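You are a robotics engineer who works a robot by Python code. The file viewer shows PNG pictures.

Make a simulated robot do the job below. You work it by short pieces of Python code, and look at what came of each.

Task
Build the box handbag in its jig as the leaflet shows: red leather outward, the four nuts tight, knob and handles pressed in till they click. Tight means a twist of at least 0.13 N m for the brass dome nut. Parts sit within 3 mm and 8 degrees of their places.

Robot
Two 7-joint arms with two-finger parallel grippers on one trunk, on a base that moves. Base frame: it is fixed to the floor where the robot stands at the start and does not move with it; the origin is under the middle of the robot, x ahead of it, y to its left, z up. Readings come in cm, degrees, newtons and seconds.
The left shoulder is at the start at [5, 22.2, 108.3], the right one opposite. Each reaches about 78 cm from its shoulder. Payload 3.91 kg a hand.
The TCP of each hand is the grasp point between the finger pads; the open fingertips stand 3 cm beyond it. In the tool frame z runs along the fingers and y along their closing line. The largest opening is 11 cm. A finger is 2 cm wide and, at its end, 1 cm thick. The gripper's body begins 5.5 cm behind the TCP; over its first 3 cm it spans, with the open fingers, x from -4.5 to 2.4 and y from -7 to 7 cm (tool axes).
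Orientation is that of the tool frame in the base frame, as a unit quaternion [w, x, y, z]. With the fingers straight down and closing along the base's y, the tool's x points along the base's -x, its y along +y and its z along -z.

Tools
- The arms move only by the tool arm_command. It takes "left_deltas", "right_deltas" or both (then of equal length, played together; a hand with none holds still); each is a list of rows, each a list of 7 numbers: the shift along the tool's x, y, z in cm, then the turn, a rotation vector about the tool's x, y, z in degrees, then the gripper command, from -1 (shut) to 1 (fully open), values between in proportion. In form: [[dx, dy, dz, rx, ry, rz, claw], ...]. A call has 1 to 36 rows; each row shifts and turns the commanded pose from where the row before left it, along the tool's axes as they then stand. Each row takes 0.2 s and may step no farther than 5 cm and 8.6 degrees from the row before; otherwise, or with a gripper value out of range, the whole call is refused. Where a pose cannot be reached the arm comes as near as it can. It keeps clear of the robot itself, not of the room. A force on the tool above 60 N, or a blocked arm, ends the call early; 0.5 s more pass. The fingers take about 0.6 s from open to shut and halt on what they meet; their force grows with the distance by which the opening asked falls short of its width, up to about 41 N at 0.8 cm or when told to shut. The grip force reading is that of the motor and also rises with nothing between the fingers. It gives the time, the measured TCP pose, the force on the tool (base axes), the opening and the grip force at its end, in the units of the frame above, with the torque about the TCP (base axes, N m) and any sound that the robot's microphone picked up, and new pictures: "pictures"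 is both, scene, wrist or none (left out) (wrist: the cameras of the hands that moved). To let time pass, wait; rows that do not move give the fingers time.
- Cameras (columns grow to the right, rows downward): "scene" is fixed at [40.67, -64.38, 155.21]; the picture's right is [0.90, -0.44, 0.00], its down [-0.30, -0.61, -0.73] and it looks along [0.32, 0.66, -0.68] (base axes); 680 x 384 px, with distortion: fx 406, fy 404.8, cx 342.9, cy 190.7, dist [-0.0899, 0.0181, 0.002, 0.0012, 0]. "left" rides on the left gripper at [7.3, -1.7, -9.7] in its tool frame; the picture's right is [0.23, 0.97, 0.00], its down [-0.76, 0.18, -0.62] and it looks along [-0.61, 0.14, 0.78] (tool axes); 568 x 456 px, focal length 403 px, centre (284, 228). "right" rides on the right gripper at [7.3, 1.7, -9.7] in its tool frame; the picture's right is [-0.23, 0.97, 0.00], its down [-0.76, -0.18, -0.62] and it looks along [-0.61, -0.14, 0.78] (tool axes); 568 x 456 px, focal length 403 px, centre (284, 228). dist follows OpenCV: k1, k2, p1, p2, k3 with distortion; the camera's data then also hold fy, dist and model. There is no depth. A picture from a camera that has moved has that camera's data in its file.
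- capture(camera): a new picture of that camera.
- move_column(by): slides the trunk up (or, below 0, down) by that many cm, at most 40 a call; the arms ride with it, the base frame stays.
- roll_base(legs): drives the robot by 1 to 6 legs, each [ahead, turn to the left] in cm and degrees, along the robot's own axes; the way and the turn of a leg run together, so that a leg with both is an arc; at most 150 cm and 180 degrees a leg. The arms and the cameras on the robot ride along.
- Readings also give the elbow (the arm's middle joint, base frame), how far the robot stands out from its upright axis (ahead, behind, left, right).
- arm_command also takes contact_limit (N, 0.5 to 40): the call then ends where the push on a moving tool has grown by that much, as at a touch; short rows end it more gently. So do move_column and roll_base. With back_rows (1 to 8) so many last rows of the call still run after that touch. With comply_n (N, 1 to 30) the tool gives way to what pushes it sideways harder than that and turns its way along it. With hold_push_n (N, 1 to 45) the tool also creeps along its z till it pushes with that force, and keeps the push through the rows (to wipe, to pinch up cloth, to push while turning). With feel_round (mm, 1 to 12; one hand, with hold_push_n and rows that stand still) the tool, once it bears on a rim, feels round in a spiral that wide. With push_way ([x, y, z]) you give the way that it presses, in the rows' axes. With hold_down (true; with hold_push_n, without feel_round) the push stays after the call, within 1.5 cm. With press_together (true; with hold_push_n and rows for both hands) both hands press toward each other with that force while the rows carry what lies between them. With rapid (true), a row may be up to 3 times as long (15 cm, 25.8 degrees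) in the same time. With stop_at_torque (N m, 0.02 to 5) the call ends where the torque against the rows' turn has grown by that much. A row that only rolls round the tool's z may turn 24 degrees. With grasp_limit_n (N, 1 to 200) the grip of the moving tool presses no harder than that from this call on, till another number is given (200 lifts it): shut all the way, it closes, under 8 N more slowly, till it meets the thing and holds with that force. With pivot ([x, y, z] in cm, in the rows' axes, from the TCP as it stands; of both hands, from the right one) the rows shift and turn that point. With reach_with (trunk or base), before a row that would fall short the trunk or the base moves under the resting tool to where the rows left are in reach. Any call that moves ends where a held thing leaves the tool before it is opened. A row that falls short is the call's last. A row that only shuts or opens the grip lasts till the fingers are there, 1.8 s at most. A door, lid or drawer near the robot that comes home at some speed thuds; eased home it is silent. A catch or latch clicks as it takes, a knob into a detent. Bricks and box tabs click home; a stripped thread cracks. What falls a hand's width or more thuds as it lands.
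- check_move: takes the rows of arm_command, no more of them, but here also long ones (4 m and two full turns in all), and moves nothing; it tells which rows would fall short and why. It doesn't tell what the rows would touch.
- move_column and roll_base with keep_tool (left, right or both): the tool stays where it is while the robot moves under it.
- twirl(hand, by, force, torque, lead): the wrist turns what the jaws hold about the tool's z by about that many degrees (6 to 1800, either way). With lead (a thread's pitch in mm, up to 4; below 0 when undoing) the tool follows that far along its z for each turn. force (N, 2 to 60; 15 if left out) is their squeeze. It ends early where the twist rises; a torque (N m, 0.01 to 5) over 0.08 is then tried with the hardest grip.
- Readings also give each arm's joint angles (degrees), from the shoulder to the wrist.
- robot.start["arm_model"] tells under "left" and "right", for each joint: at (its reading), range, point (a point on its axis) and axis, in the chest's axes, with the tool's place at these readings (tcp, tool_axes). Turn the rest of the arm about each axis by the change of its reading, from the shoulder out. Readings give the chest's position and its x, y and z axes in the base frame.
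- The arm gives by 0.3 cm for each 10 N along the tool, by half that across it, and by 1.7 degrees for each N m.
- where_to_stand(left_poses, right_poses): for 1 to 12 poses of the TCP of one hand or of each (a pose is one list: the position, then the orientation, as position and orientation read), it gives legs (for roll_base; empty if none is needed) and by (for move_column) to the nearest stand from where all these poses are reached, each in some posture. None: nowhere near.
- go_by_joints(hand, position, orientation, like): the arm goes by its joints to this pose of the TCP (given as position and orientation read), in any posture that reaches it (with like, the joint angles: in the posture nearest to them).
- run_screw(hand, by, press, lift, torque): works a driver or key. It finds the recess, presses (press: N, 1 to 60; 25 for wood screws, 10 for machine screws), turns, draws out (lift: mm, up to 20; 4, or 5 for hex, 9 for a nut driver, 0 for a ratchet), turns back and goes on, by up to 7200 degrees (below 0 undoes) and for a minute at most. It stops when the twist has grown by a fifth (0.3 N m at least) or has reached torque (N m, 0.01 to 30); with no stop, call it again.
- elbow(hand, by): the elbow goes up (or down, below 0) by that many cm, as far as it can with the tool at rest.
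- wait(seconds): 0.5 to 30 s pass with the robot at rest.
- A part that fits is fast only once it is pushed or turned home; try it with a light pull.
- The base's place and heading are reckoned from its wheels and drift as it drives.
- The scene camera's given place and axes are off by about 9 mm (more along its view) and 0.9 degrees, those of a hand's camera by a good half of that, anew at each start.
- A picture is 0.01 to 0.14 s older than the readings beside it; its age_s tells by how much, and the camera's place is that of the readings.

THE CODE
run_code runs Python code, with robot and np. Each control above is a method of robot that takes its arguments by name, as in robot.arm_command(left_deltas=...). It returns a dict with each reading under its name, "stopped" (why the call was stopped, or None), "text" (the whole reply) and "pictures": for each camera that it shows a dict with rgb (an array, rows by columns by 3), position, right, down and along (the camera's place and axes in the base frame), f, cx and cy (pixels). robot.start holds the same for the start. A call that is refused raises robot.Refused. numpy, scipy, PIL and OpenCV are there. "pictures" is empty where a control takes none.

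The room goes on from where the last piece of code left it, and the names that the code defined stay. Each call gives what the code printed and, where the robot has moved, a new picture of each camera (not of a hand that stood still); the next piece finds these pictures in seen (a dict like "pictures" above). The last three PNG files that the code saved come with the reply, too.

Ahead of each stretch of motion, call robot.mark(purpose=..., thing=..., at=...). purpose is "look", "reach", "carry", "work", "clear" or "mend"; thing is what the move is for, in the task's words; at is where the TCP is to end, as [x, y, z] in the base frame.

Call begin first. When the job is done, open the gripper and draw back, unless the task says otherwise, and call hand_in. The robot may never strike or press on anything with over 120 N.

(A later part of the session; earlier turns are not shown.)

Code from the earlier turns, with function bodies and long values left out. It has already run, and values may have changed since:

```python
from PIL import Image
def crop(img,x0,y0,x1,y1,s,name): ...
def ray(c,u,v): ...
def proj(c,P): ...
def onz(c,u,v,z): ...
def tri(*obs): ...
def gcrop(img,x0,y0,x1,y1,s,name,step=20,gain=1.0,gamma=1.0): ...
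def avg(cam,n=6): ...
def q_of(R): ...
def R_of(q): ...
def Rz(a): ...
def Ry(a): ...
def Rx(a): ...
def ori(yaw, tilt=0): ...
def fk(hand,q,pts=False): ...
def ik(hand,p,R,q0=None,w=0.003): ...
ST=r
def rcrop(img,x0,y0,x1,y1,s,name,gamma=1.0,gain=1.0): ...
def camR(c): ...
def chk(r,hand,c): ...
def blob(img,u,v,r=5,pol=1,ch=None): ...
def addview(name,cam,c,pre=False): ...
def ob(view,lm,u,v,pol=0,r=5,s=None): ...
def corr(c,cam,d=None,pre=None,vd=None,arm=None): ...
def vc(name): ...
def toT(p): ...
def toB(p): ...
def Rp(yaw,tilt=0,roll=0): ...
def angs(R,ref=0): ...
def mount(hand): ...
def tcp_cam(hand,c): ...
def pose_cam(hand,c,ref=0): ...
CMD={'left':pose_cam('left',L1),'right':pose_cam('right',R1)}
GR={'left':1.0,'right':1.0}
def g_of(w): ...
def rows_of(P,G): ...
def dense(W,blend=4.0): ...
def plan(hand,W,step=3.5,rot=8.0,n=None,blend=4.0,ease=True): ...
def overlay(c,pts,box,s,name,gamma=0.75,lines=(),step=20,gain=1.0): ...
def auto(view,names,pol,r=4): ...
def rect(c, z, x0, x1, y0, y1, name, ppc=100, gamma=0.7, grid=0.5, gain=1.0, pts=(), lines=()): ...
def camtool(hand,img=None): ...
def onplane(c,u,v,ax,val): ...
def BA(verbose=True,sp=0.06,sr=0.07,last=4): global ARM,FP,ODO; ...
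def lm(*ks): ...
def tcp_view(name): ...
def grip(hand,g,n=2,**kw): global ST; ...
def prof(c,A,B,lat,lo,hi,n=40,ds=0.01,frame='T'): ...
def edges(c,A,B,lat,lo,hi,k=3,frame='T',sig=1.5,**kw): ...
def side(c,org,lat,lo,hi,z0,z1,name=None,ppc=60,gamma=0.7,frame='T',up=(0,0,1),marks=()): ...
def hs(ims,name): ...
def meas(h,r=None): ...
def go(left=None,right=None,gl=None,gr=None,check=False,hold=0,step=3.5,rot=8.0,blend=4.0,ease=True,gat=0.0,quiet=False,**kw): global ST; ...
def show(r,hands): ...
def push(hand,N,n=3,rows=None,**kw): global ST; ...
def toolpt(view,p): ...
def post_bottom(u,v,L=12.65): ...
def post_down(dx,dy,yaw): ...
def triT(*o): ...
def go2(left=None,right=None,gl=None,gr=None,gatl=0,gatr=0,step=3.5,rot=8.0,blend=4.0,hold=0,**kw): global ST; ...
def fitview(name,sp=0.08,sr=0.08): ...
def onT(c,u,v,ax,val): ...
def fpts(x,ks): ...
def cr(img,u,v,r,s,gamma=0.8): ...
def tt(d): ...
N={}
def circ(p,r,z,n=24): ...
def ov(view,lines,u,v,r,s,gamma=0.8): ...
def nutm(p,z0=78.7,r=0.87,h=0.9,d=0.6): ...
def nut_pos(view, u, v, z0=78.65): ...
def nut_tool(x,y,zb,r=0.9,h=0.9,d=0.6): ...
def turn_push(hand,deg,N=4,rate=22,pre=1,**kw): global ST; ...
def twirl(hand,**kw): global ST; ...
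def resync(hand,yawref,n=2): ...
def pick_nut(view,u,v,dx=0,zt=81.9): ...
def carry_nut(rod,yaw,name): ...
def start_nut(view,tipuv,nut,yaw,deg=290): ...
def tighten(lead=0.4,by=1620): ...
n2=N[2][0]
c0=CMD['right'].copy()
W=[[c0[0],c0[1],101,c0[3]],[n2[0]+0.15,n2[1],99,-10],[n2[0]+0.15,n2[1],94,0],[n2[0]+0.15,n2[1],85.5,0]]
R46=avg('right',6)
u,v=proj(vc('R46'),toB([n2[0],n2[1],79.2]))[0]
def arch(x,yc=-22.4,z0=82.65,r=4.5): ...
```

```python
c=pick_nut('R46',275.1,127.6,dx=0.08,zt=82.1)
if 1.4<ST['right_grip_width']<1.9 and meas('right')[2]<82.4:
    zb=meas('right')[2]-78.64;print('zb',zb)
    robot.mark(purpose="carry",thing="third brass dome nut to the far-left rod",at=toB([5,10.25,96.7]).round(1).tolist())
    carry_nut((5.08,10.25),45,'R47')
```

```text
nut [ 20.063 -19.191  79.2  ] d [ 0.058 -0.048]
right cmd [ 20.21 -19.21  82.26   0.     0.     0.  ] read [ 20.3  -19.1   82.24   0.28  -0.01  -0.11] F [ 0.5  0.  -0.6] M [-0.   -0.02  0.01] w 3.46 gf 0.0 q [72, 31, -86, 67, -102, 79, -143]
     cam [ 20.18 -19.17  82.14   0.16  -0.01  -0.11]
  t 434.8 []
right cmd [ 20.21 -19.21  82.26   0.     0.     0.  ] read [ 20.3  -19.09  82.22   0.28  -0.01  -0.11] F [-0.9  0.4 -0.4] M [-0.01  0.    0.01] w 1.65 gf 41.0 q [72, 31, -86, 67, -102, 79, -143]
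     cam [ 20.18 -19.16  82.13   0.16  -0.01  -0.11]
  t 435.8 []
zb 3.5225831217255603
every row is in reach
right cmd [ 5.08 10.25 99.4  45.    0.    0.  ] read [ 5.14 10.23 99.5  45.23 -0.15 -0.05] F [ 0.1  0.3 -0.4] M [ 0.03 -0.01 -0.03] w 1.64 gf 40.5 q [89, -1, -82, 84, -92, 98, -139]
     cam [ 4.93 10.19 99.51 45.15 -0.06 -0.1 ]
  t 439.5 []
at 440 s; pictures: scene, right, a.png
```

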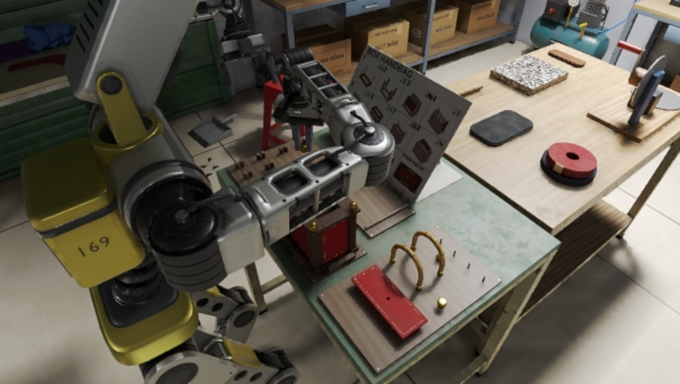

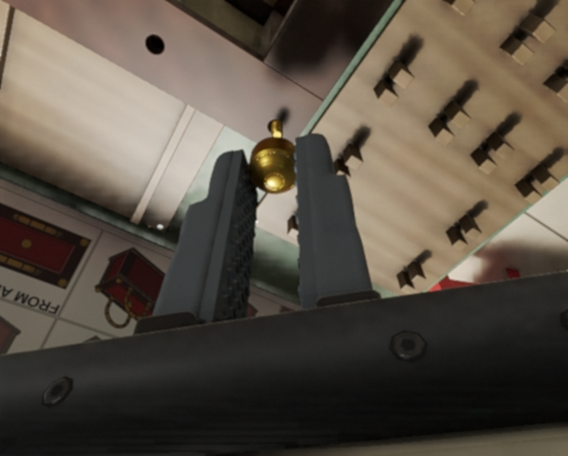

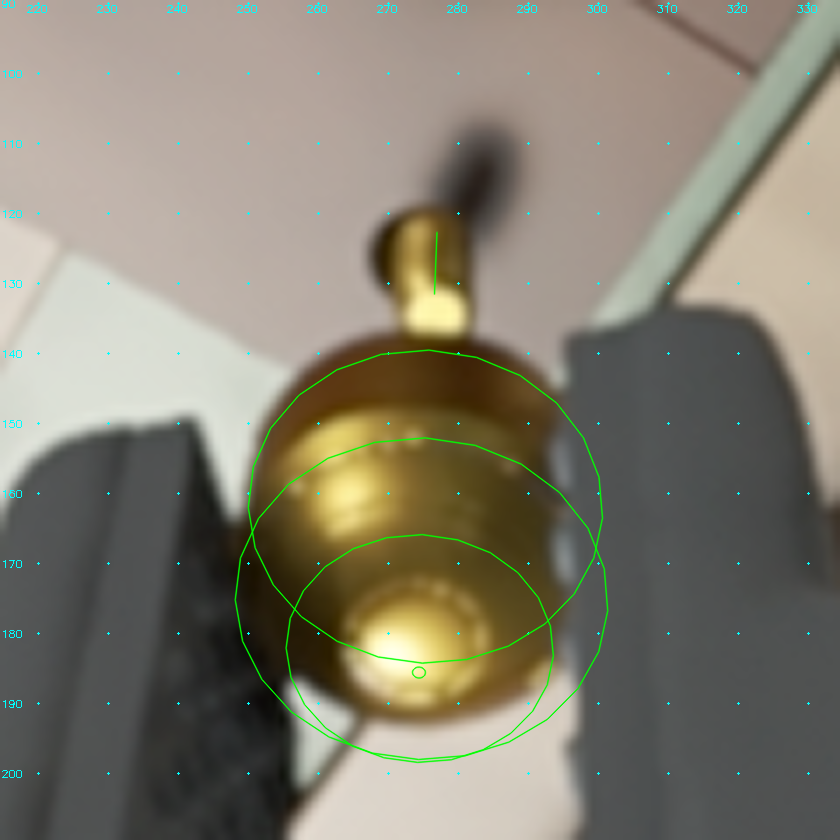

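```python
robot.mark(purpose="work",thing="third brass dome nut onto the far-left rod",at=toB([5.05,10.25,96.3]).round(1).tolist())
start_nut('R47',(276.7,134.3),[0.04,0,3.52],45)
```

```text
tip [ 5.035 10.246 93.66 ] nut [ 4.905 10.154 95.986] d [0.13  0.091]
right cmd [ 5.21 10.34 96.69 45.    0.04  0.07] read [ 5.27 10.26 96.71 45.13 -0.15 -0.05] F [ 0.4  0.1 -0.3] M [ 0.02 -0.03  0.01] w 1.64 gf 41.0 q [86, -1, -85, 84, -94, 95, -140]
     cam [ 4.97 10.43 96.68 45.08 -0.06  0.05]
  t 441.9 ["stopped in row 10 (right hand): the force on the tool changed by as much as was asked; the commanded pose now lies on the row's line, as far along as the tool got"]
nut bottom at touch 93.17070797154403
right cmd [   5.1    10.37   96.63 -244.95    0.31    0.03] read [   5.13   10.38   96.74 -244.92    0.36    0.06] F [-2.1  1.3  1.4] M [-0.03  0.    0.02] w 1.64 gf 41.5 q [80, -2, -78, 84, -101, 101, 150]
     cam [   5.08   10.36   96.58 -244.97    0.29    0.01]
  t 445.8 []
  moved [   0.02   -0.     -0.06 -290.05    0.41    0.01]
nut bottom 93.11364109126662
at 446 s; pictures: scene, right, a.png
```

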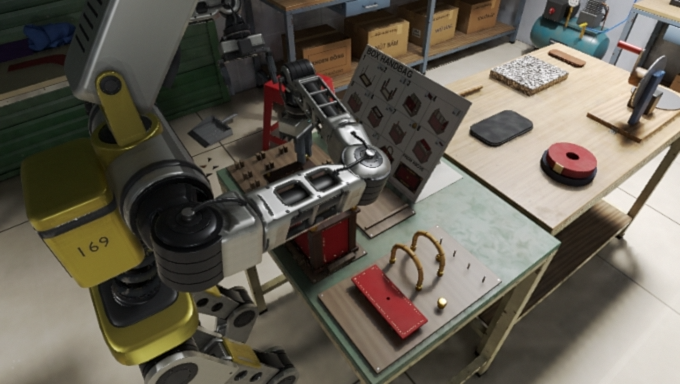

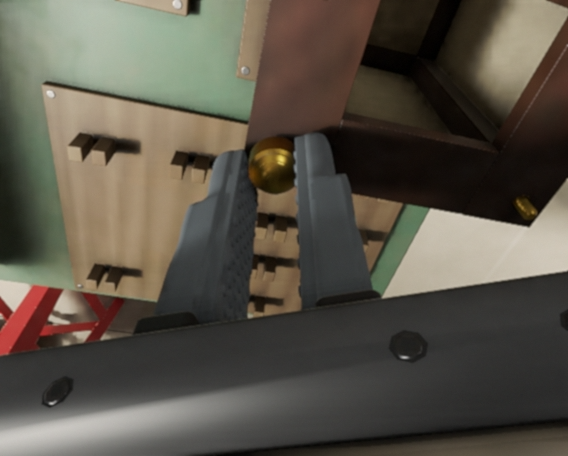

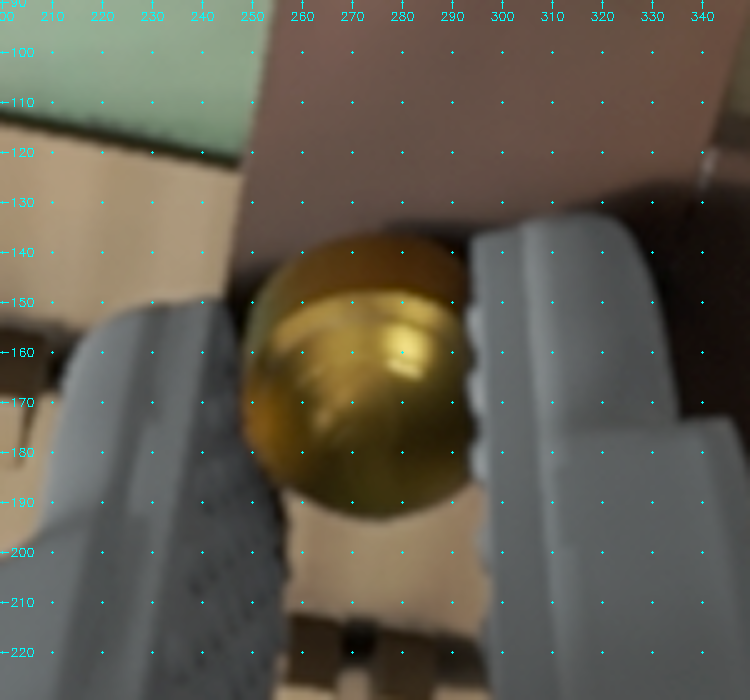

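```python
R48,L38=tighten(lead=1.4,by=1400)
```

```text
['time: 516.0', 'right_ft_force: [0.0, 0.3, 0.3]', 'right_mean force: [-0.1, 0.17, -0.11]', 'right_moment: [0.01, -0.01, -0.04]', 'right_grip_width: 2.76', 'right_grip_force: 0.0', 'right_joint angles: [89.8, -1.0, -89.5, 84.2, -90.1, 90.9, 13.4]', 'fingers rolled: 941.0', 'strokes: 8', 'stopped: the twist at the wrist rose to the torque asked for']
resync [   5.05   10.23   96.39 -107.68    0.36   -0.01]
at 516 s; pictures: scene, right, a.png, b.png
```

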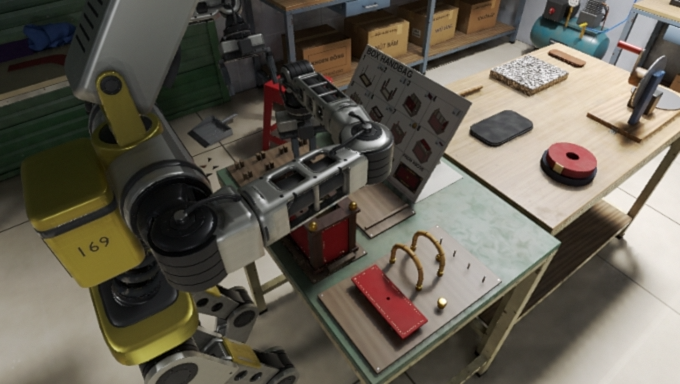

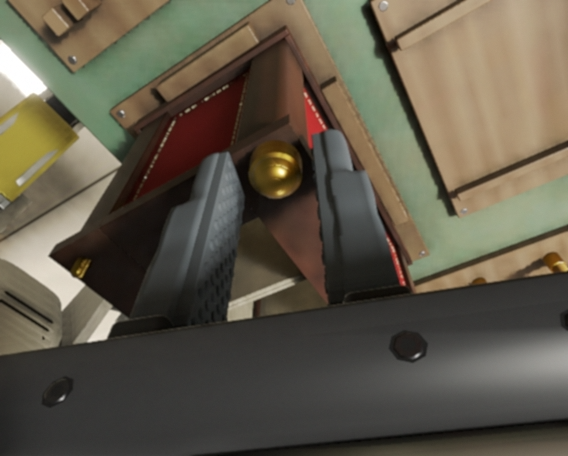

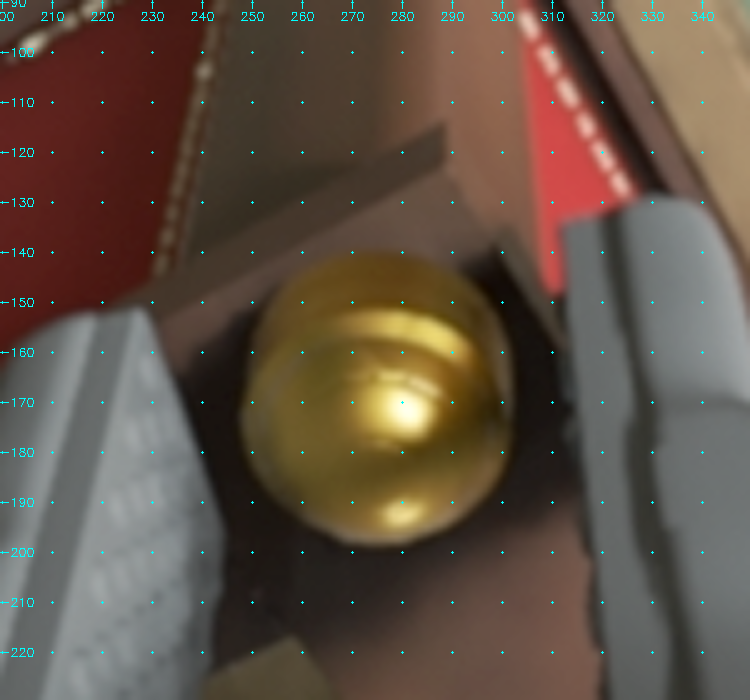

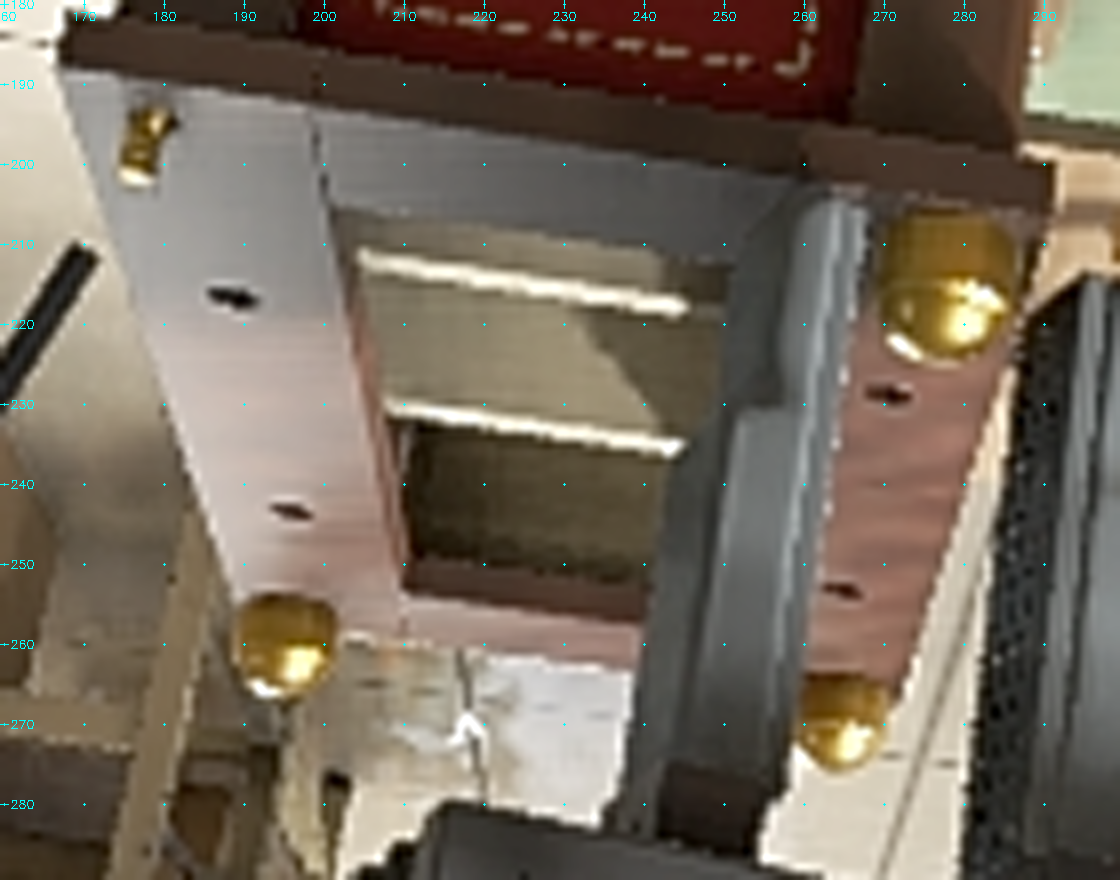

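```python
import inspect
print(CMD,GR,N)
print(meas('right'))
```

```text
{'left': array([  4.,  35., 105., 265.,  30.,   0.]), 'right': array([   5.048,   10.227,   96.386, -107.681,    0.357,   -0.005])} {'left': 1.0, 'right': -0.49818181818181817} {1: (array([ -3.51, -20.76,  79.17]), [0.1, 0.19, 0.04, 0.08, 0.08, 0.08, 0.08]), 2: (array([ 20.  , -19.16,  79.3 ]), [0.01, 0.05, 0.04]), 3: (array([ 19.82, -23.78,  79.15]), [0.13, 0.11, 0.02, 0.16]), 4: (array([ 17.24, -32.42,  79.09]), [0.05, 0.03, 0.02, 0.12, 0.05])}
[   5.224   10.236   96.38  -107.594    0.323    0.027]
at 516 s; pictures: none, as the robot has not moved
```

```python
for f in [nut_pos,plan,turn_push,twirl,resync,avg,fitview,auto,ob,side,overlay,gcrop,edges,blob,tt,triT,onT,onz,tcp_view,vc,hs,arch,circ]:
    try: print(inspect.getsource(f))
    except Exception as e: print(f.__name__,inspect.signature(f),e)
c0=CMD['right'];nx,ny=19.82+0.15,-23.78
W=[[c0[0],c0[1],101,c0[3]],[nx,ny,99,-10],[nx,ny,94,0],[nx,ny,85.5,0]]
P=go(right=W,check=True,blend=[2,3,1])
print(P.round(1))
```

```text
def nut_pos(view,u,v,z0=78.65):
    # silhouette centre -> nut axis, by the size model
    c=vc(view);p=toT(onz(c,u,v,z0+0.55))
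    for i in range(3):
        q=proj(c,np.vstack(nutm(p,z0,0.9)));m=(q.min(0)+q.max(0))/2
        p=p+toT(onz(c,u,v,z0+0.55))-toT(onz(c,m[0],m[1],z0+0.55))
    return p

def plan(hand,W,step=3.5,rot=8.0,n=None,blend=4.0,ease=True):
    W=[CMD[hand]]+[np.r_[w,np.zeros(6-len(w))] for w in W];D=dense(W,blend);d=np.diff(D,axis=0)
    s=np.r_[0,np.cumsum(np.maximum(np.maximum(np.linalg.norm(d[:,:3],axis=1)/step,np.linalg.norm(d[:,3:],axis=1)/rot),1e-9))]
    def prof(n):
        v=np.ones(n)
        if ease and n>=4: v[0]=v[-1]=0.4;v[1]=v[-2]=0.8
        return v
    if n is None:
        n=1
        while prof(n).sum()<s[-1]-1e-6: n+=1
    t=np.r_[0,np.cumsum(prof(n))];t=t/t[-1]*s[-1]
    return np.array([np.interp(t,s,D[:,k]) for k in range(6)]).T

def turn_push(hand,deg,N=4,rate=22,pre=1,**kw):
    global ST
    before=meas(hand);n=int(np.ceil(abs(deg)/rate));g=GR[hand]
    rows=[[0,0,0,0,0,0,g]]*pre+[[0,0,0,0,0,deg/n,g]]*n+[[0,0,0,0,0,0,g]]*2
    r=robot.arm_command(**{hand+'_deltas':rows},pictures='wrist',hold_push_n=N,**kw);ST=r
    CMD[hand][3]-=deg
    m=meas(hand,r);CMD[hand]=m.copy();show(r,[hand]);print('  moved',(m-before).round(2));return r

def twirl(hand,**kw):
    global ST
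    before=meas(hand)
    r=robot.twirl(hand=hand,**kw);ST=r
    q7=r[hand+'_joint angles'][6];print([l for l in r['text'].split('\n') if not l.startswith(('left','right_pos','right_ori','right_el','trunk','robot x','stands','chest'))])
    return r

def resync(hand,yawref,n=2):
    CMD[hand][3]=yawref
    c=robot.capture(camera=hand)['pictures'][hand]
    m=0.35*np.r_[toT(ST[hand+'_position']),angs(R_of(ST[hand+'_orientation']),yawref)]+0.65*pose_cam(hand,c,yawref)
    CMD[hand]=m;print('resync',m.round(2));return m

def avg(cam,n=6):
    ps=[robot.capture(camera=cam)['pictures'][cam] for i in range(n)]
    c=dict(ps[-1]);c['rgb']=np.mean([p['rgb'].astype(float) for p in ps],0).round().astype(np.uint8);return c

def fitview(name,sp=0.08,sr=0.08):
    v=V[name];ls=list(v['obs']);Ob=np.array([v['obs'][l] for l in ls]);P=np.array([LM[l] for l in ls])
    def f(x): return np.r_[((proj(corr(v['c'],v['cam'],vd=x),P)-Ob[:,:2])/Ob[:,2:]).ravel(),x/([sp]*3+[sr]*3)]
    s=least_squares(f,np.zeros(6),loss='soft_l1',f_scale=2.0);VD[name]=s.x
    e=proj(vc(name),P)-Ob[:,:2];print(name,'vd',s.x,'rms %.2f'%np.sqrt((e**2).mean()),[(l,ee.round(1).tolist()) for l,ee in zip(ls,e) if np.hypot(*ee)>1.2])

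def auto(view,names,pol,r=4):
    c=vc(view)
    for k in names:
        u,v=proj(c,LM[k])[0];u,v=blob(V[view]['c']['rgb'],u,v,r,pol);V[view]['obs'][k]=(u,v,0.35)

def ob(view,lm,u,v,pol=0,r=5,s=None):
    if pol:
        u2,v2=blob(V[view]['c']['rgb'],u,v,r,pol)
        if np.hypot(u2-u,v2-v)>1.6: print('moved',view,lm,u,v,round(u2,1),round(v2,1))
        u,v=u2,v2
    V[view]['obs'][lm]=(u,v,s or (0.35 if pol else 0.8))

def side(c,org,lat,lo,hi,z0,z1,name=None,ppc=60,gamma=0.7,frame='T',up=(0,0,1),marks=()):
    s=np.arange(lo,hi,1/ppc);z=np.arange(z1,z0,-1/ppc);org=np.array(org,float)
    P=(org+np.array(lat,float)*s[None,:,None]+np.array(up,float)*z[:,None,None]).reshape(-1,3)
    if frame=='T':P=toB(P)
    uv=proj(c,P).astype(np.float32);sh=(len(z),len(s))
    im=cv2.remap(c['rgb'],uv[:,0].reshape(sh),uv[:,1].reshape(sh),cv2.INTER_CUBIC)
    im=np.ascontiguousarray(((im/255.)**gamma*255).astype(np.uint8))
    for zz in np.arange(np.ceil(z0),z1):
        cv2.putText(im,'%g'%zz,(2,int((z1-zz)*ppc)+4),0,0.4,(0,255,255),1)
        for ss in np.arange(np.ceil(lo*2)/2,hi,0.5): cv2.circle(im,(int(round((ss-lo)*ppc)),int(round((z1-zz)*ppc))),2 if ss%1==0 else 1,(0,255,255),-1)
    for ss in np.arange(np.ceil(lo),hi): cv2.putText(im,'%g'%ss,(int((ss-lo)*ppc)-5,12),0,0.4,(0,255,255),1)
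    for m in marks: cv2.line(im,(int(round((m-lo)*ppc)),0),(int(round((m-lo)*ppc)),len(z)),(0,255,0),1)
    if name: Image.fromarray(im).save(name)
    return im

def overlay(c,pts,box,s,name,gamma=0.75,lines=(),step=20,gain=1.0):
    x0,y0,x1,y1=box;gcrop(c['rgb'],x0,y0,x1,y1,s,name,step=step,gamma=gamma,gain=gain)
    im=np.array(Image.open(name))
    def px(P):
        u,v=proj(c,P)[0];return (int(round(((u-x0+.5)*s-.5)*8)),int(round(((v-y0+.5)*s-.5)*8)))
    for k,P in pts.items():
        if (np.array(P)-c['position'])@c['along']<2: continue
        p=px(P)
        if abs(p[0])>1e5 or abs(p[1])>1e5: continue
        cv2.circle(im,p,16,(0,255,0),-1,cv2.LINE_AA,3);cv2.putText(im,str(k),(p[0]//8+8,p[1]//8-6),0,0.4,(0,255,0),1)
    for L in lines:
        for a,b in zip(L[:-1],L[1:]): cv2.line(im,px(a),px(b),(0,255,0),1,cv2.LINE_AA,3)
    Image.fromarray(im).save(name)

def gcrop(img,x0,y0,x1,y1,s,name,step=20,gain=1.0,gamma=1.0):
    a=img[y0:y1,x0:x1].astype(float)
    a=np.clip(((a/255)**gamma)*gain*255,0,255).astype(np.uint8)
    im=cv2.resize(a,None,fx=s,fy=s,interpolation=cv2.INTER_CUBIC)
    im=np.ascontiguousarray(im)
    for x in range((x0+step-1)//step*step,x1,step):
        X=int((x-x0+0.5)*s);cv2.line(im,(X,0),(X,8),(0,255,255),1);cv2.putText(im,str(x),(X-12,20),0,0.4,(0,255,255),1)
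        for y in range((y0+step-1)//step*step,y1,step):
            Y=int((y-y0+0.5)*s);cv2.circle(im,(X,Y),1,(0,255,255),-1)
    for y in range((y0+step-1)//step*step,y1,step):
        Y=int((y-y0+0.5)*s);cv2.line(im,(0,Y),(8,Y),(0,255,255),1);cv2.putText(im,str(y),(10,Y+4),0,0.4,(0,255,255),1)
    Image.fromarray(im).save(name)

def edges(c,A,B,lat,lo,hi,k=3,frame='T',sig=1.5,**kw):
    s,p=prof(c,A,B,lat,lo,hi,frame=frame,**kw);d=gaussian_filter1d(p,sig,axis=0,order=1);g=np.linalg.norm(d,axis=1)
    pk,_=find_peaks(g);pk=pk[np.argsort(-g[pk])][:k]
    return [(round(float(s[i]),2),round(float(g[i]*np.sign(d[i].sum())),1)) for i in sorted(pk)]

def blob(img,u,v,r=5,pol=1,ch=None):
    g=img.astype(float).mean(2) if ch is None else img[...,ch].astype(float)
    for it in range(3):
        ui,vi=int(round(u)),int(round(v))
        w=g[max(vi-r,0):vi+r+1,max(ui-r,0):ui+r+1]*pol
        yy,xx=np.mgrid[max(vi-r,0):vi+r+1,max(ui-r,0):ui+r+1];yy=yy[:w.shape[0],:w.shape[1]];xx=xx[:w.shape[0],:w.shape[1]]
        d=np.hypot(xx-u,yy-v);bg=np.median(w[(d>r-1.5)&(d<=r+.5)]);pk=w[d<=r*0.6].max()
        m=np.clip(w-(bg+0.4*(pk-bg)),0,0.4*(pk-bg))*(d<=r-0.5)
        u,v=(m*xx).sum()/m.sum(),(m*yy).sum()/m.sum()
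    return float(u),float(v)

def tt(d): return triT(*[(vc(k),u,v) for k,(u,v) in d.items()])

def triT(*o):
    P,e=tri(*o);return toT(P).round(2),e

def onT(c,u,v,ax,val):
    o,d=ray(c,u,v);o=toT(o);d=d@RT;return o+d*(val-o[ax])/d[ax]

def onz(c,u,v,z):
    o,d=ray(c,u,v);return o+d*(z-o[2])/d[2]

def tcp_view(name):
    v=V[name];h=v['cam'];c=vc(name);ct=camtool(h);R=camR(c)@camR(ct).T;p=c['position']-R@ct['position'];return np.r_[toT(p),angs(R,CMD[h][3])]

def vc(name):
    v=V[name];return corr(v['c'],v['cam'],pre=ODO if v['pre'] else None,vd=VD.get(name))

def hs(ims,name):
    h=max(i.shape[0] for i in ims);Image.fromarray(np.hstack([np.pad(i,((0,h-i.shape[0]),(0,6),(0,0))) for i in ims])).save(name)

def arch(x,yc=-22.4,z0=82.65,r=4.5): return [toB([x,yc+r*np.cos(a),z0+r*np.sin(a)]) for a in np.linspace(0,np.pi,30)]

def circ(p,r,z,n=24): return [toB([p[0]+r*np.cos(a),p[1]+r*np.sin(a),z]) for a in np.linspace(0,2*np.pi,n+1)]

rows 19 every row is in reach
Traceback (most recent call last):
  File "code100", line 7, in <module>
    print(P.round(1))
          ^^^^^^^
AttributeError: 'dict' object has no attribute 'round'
at 516 s; pictures: scene
```

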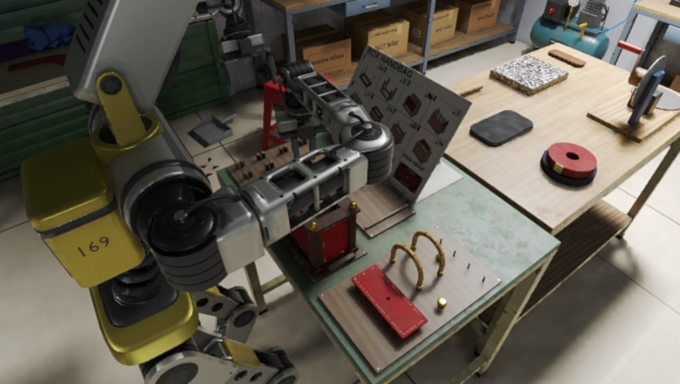

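```python
print(P['right'].round(1))
robot.mark(purpose='reach',thing='fourth brass dome nut',at=toB([nx,ny,82.2]).round(1).tolist())
r=go(right=W,blend=[2,3,1],gr=g_of(3.4),gat=0.2)
c=avg('right');addview('R40','right',c)
n3=N[3][0];u,v=proj(vc('R40'),toB(n3))[0];print(u,v,tcp_view('R40'))
a=ov('R40',nutm(n3,78.65,0.9),u,v,50,7);Image.fromarray(a).save('a.png')
```

```text
[[   5.    10.2   96.4 -107.7    0.4   -0. ]
 [   5.    10.2   97.8 -107.7    0.3   -0. ]
 [   5.2    9.9  100.5 -106.8    0.    -0. ]
 [   6.4    7.3  100.8  -99.2    0.     0. ]
 [   7.6    4.5  100.7  -91.3    0.     0. ]
 [   8.7    1.8  100.5  -83.4    0.     0. ]
 [   9.9   -0.9  100.3  -75.6    0.     0. ]
 [  11.1   -3.7  100.2  -67.7    0.     0. ]
 [  12.3   -6.4  100.   -59.9    0.     0. ]
 [  13.5   -9.1   99.9  -52.     0.     0. ]
 [  14.7  -11.9   99.7  -44.2    0.     0. ]
 [  15.9  -14.6   99.5  -36.3    0.     0. ]
 [  17.1  -17.4   99.4  -28.5    0.     0. ]
 [  18.3  -20.1   99.2  -20.6    0.     0. ]
 [  19.5  -22.7   98.9  -12.8    0.     0. ]
 [  20.   -23.8   96.5   -5.     0.     0. ]
 [  20.   -23.8   93.1   -0.     0.     0. ]
 [  20.   -23.8   89.6    0.     0.     0. ]
 [  20.   -23.8   86.9    0.     0.     0. ]
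 [  20.   -23.8   85.5    0.     0.     0. ]]
right cmd [ 19.97 -23.78  85.5    0.     0.     0.  ] read [ 19.91 -23.8   85.66  -0.42  -0.     0.  ] F [0.  0.3 0.5] M [-0.02  0.    0.01] w 3.34 gf 0.0 q [77, 39, -89, 72, -98, 80, -146]
     cam [ 19.74 -23.71  85.5   -0.45  -0.04   0.06]
  t 520.3 []
275.4298548761846 128.58159180221895 [ 19.735 -23.705  85.503  -0.452  -0.041   0.057]
at 520 s; pictures: scene, right, a.png
```

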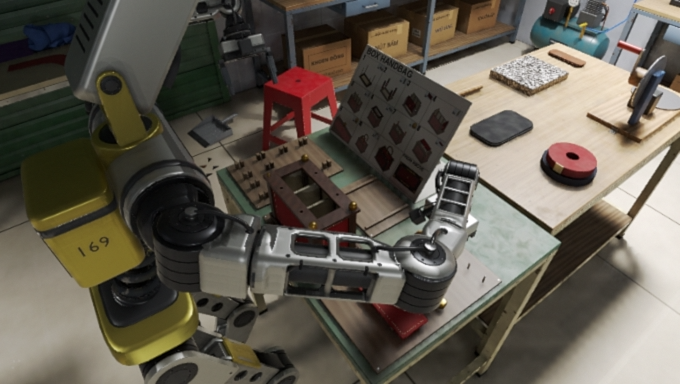

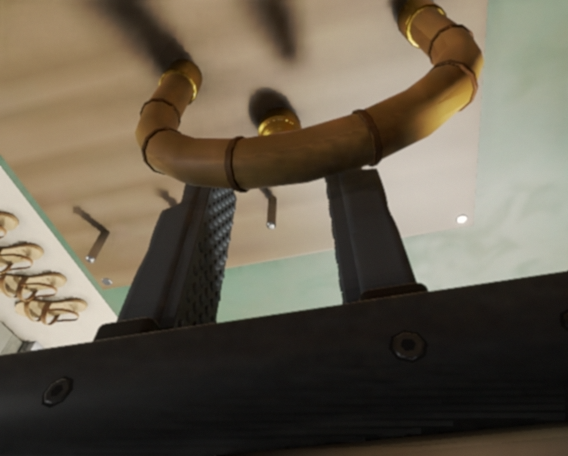

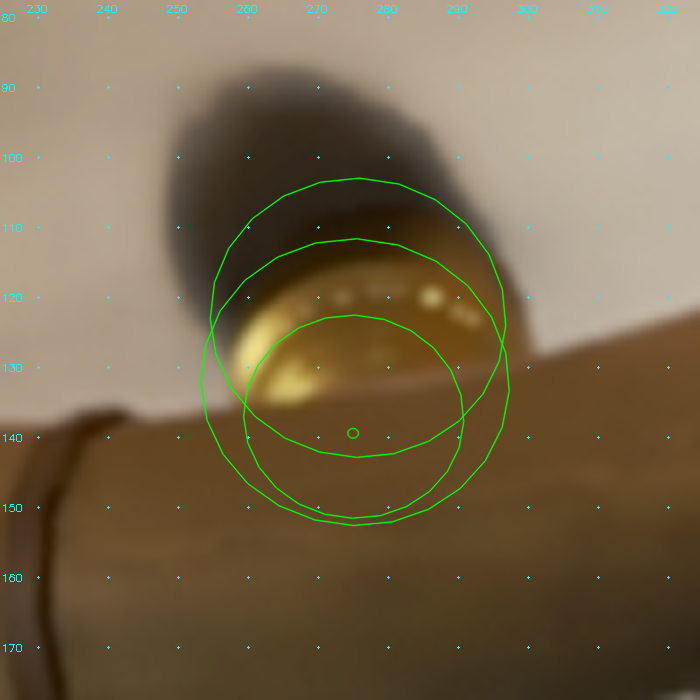

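```python
c=pick_nut('R40',279.4,131.4,dx=0.15,zt=82.15)
print(meas('right'))
gcrop(c['rgb'],200,90,350,230,5,'a.png',step=10,gamma=0.8)
```

```text
nut [ 20.018 -23.654  79.2  ] d [0.433 0.052]
right cmd [ 20.4  -23.73  82.09   0.     0.     0.  ] read [ 20.53 -23.81  82.14  -0.42  -0.     0.  ] F [-0.6  0.2 -0.8] M [ 0.02 -0.01  0.01] w 3.34 gf 0.0 q [74, 36, -90, 67, -98, 76, -148]
     cam [ 20.28 -23.72  82.14  -0.46  -0.17   0.01]
  t 522.0 []
right cmd [ 20.4  -23.73  82.09   0.     0.     0.  ] read [ 20.53 -23.81  82.12   0.16  -0.11   0.01] F [ 0.2 -0.   0.3] M [ 0.    0.01 -0.05] w 1.65 gf 41.0 q [74, 36, -90, 67, -98, 76, -148]
     cam [ 20.38 -23.75  82.05   0.04  -0.02   0.02]
  t 523.0 []
[ 20.436 -23.77   82.072   0.083  -0.056   0.017]
at 523 s; pictures: scene, right, a.png
```

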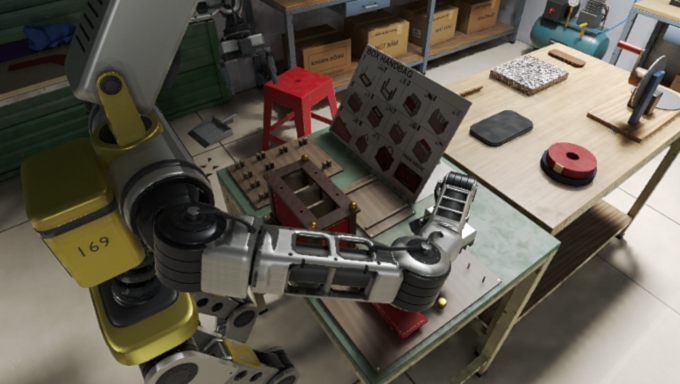

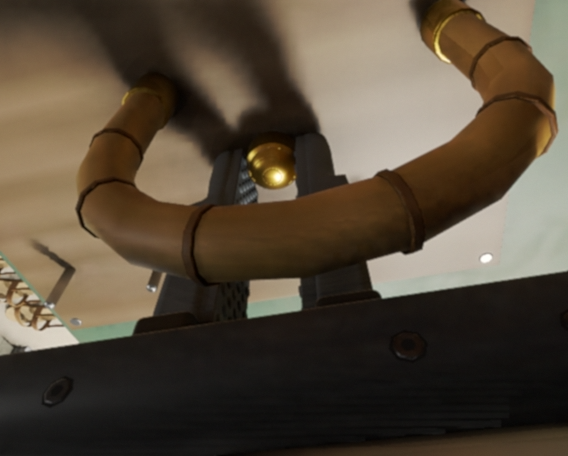

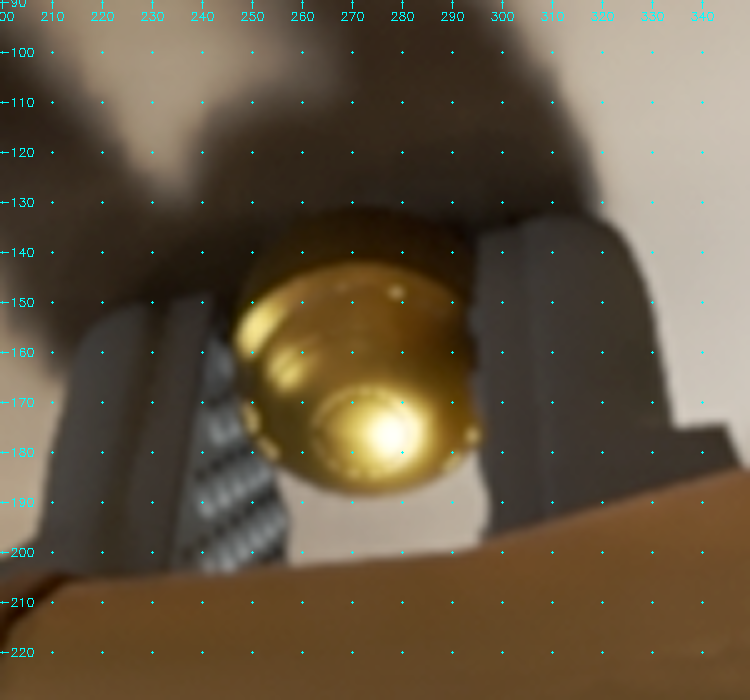

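```python
robot.mark(purpose='carry',thing='fourth brass dome nut',at=toB([-4.98,10.25,96.5]).round(1).tolist())
yaw=58
# tool x at this yaw, to put the nut (not the TCP) over the rod
ex=-np.array([np.cos(np.radians(yaw)),np.sin(np.radians(yaw))])
rod=np.array([-4.98,10.25])-0.28*ex;print(rod)
carry_nut(rod,yaw,'R41')
print(tcp_view('R41'))
u,v=proj(vc('R41'),toB([-4.98,10.25,93.66]))[0];print(u,v)
```

```text
[-4.832 10.487]
every row is in reach
right cmd [-4.83 10.49 99.4  58.    0.    0.  ] read [-4.77 10.59 99.48 57.82 -0.12 -0.19] F [ 0.5  0.2 -0.9] M [-0.02 -0.01 -0.02] w 1.65 gf 40.9 q [92, -2, -85, 103, -86, 94, -132]
     cam [-4.9  10.5  99.29 57.76 -0.11 -0.12]
  t 527.5 []
[-4.904 10.504 99.29  57.756 -0.11  -0.12 ]
273.54708036056394 128.61190326146496
at 527 s; pictures: scene, right, a.png
```

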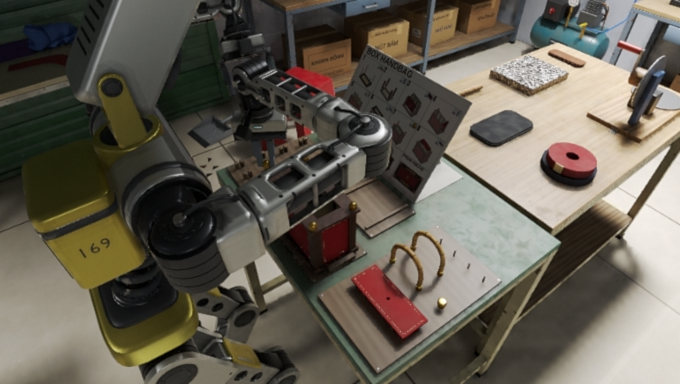

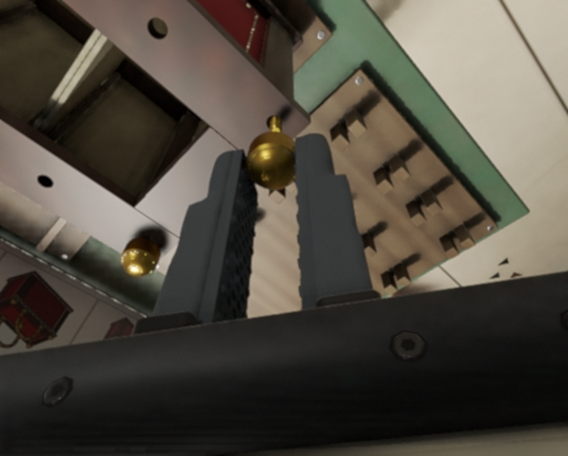

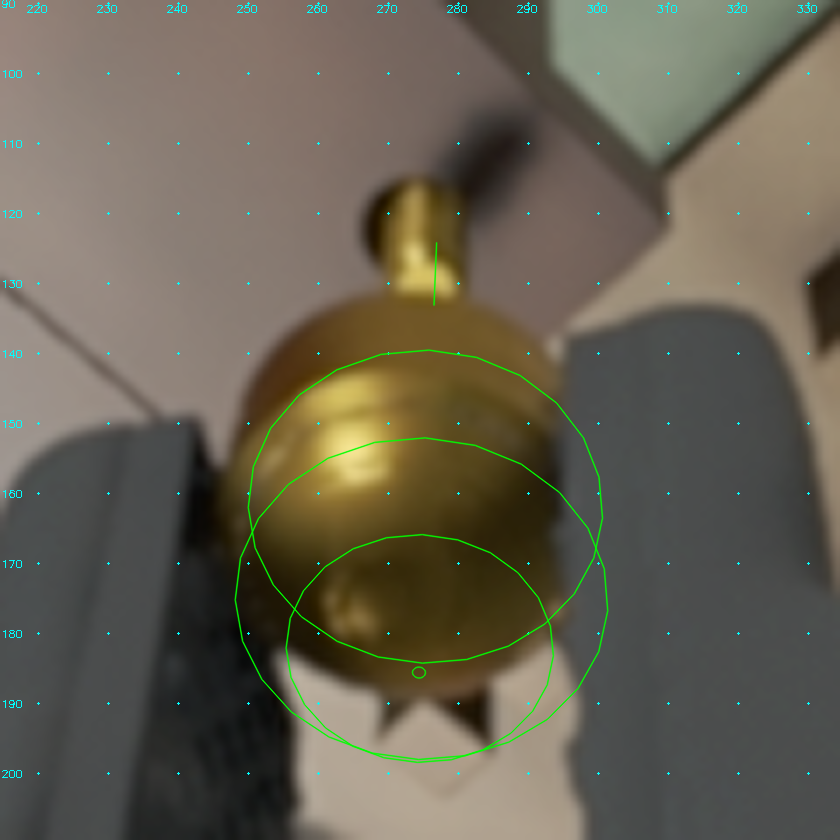

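```python
nut=[0.28,0,3.43];view='R41';tipuv=(275.0,130.2)
c=vc(view);t=tcp_view(view);tip=toT(onz(c,*tipuv,93.66));p=toolpt(view,nut);d=tip[:2]-p[:2];print('tip',tip,'nut',p,'d',d)
c0=CMD['right'].copy();x,y=c0[0]+d[0],c0[1]+d[1];tl,rl=c0[4]-0.7*t[4],c0[5]-0.7*t[5]
robot.mark(purpose='work',thing='fourth brass dome nut',at=toB([x,y,96.5]).round(1).tolist())
r=go(right=[[x,y,98.3,yaw,tl,rl],[x,y,95.9,yaw,tl,rl]],step=0.4,blend=0.2,contact_limit=3)
z=meas('right')[2]-nut[2];print('nut bottom at touch',z)
a=avg('right',4);addview('R42','right',a);print(toolpt('R42',nut))
gcrop(a['rgb'],200,90,350,230,5,'a.png',step=10,gamma=0.8)
```

```text
tip [-4.972 10.338 93.66 ] nut [-5.051 10.258 95.86 ] d [0.079 0.08 ]
right cmd [-4.75 10.57 96.69 58.    0.08  0.08] read [-4.7  10.67 96.81 57.82 -0.12 -0.19] F [ 0.2 -0.9  0.3] M [-0.    0.04 -0.02] w 1.65 gf 41.2 q [90, -2, -89, 103, -90, 92, -132]
     cam [-4.81 10.74 96.63 57.81 -0.2  -0.04]
  t 530.0 ["stopped in row 10 (right hand): the force on the tool changed by as much as was asked; the commanded pose now lies on the row's line, as far along as the tool got"]
nut bottom at touch 93.26016729189189
[-4.968 10.492 93.197]
at 530 s; pictures: scene, right, a.png
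```

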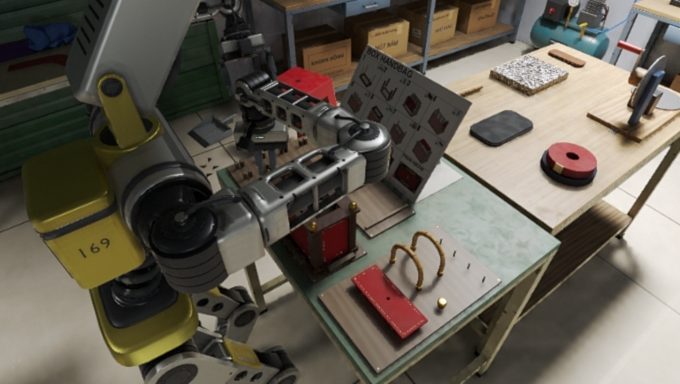

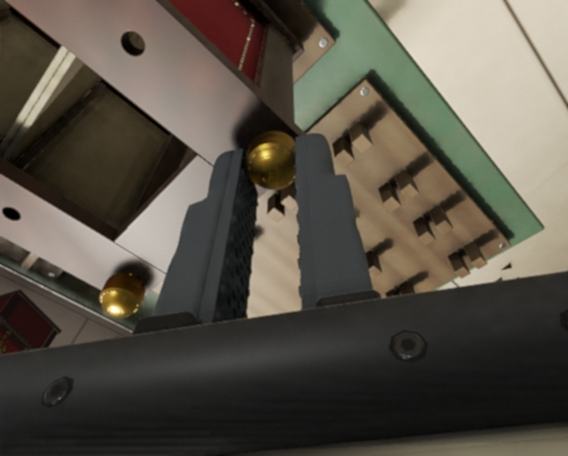

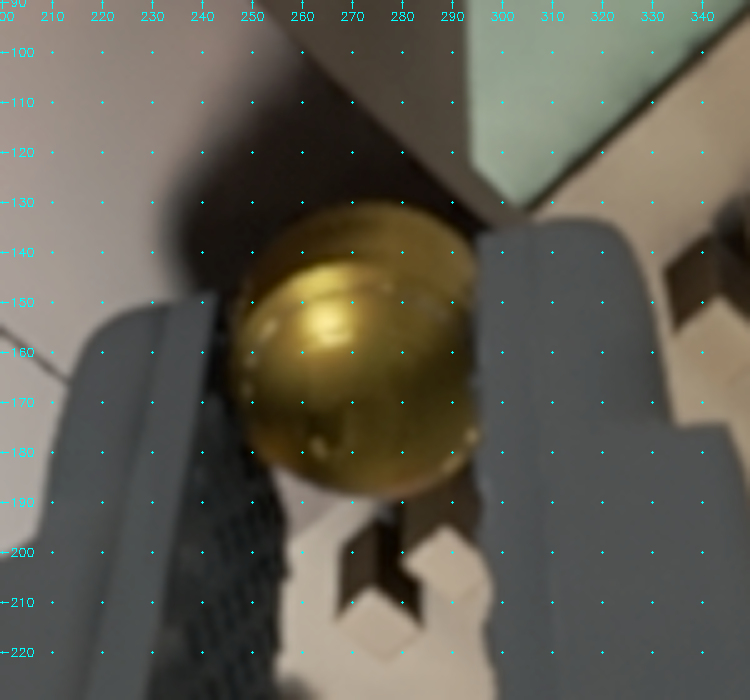

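```python
before=meas('right');deg=290;n=14;g=-1
# small lateral correction (-0.08 in table y) in tool axes
ex=-np.array([np.cos(np.radians(yaw)),np.sin(np.radians(yaw))]);ey=np.array([-np.sin(np.radians(yaw)),np.cos(np.radians(yaw))])
dd=np.array([0,-0.08])
rows=[[dd@ex,dd@ey,0,0,0,0,g],[0,0,0,0,0,0,g]]+[[0,0,0,0,0,deg/n,g]]*n+[[0,0,0,0,0,0,g]]*2
try:
    r=robot.arm_command(right_deltas=rows,pictures='wrist',hold_push_n=4,pivot=[0.26,0,0])
except robot.Refused as e:
    print('refused',e);r=None
if r:
    ST=r;CMD['right'][3]-=deg;m=meas('right',r);CMD['right']=m.copy();show(r,['right']);print('moved',(m-before).round(2),'nut bottom',m[2]-nut[2])
    a=avg('right',4);addview('R43','right',a);print(toolpt('R43',nut));gcrop(a['rgb'],200,90,350,230,5,'a.png',step=10,gamma=0.8)
```

```text
right cmd [  -5.2    10.59   96.51 -232.34    0.2     0.02] read [  -5.13   10.6    96.49 -232.26    0.21    0.09] F [-1.   3.7  2.8] M [0.1  0.12 0.02] w 1.65 gf 40.9 q [91, -2, -90, 104, -89, 90, 158]
     cam [  -5.24   10.58   96.51 -232.39    0.19   -0.01]
  t 533.9 []
moved [  -0.42   -0.13   -0.18 -290.16    0.37    0.11] nut bottom 93.07601275102634
[-5.075 10.37  93.084]
at 534 s; pictures: scene, right, a.png
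```

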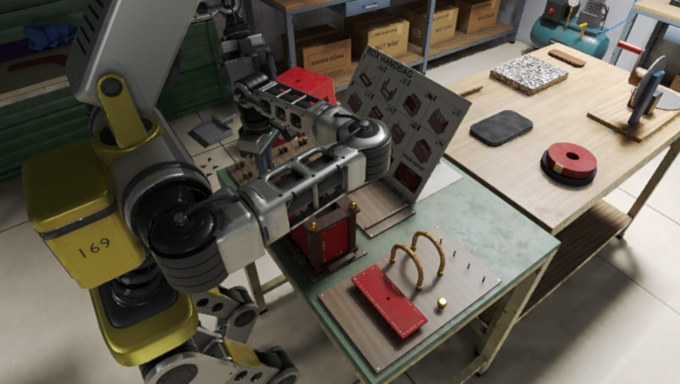

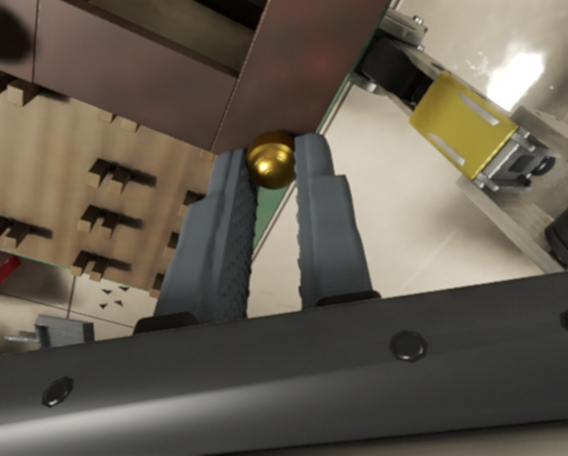

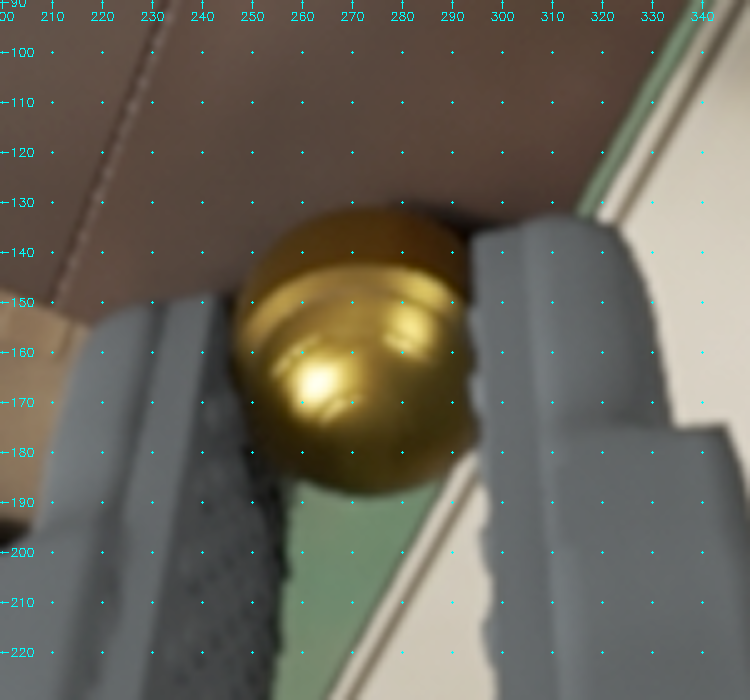

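```python
c0=CMD['right'].copy()
r=go(right=[c0+[0.03,-0.03,0,0,0,0],c0+[0.15,-0.16,-0.2,0,0,0]],gr=g_of(2.6),step=0.12,ease=False,blend=0.01)
a=avg('right',3);addview('R44','right',a);print(tcp_view('R44'));gcrop(a['rgb'],200,90,350,230,5,'c.png',step=10,gamma=0.8)
a,b=tighten(lead=0.7)
```

```text
right cmd [  -5.05   10.43   96.31 -232.34    0.2     0.02] read [  -4.85   10.33   96.39 -231.89    0.15   -0.06] F [-0.4  0.7  0.7] M [ 0.02 -0.01 -0.01] w 2.54 gf 0.1 q [91, -1, -90, 104, -89, 90, 158]
     cam [  -5.03   10.51   96.13 -231.94    0.22   -0.03]
  t 535.6 []
[  -5.028   10.505   96.129 -231.944    0.217   -0.033]
['time: 604.1', 'right_ft_force: [-0.7, 0.3, 0.3]', 'right_mean force: [-0.07, 0.07, -0.02]', 'right_moment: [0.0, -0.01, -0.03]', 'right_grip_width: 2.77', 'right_grip_force: 0.1', 'right_joint angles: [91.1, -1.6, -90.6, 103.8, -88.9, 89.2, -25.0]', 'fingers rolled: 894.0', 'strokes: 8', 'stopped: the twist at the wrist rose to the torque asked for']
resync [ -5.09  10.36  96.02 -49.1    0.02  -0.24]
at 604 s; pictures: scene, right, c.png, a.png, b.png
```

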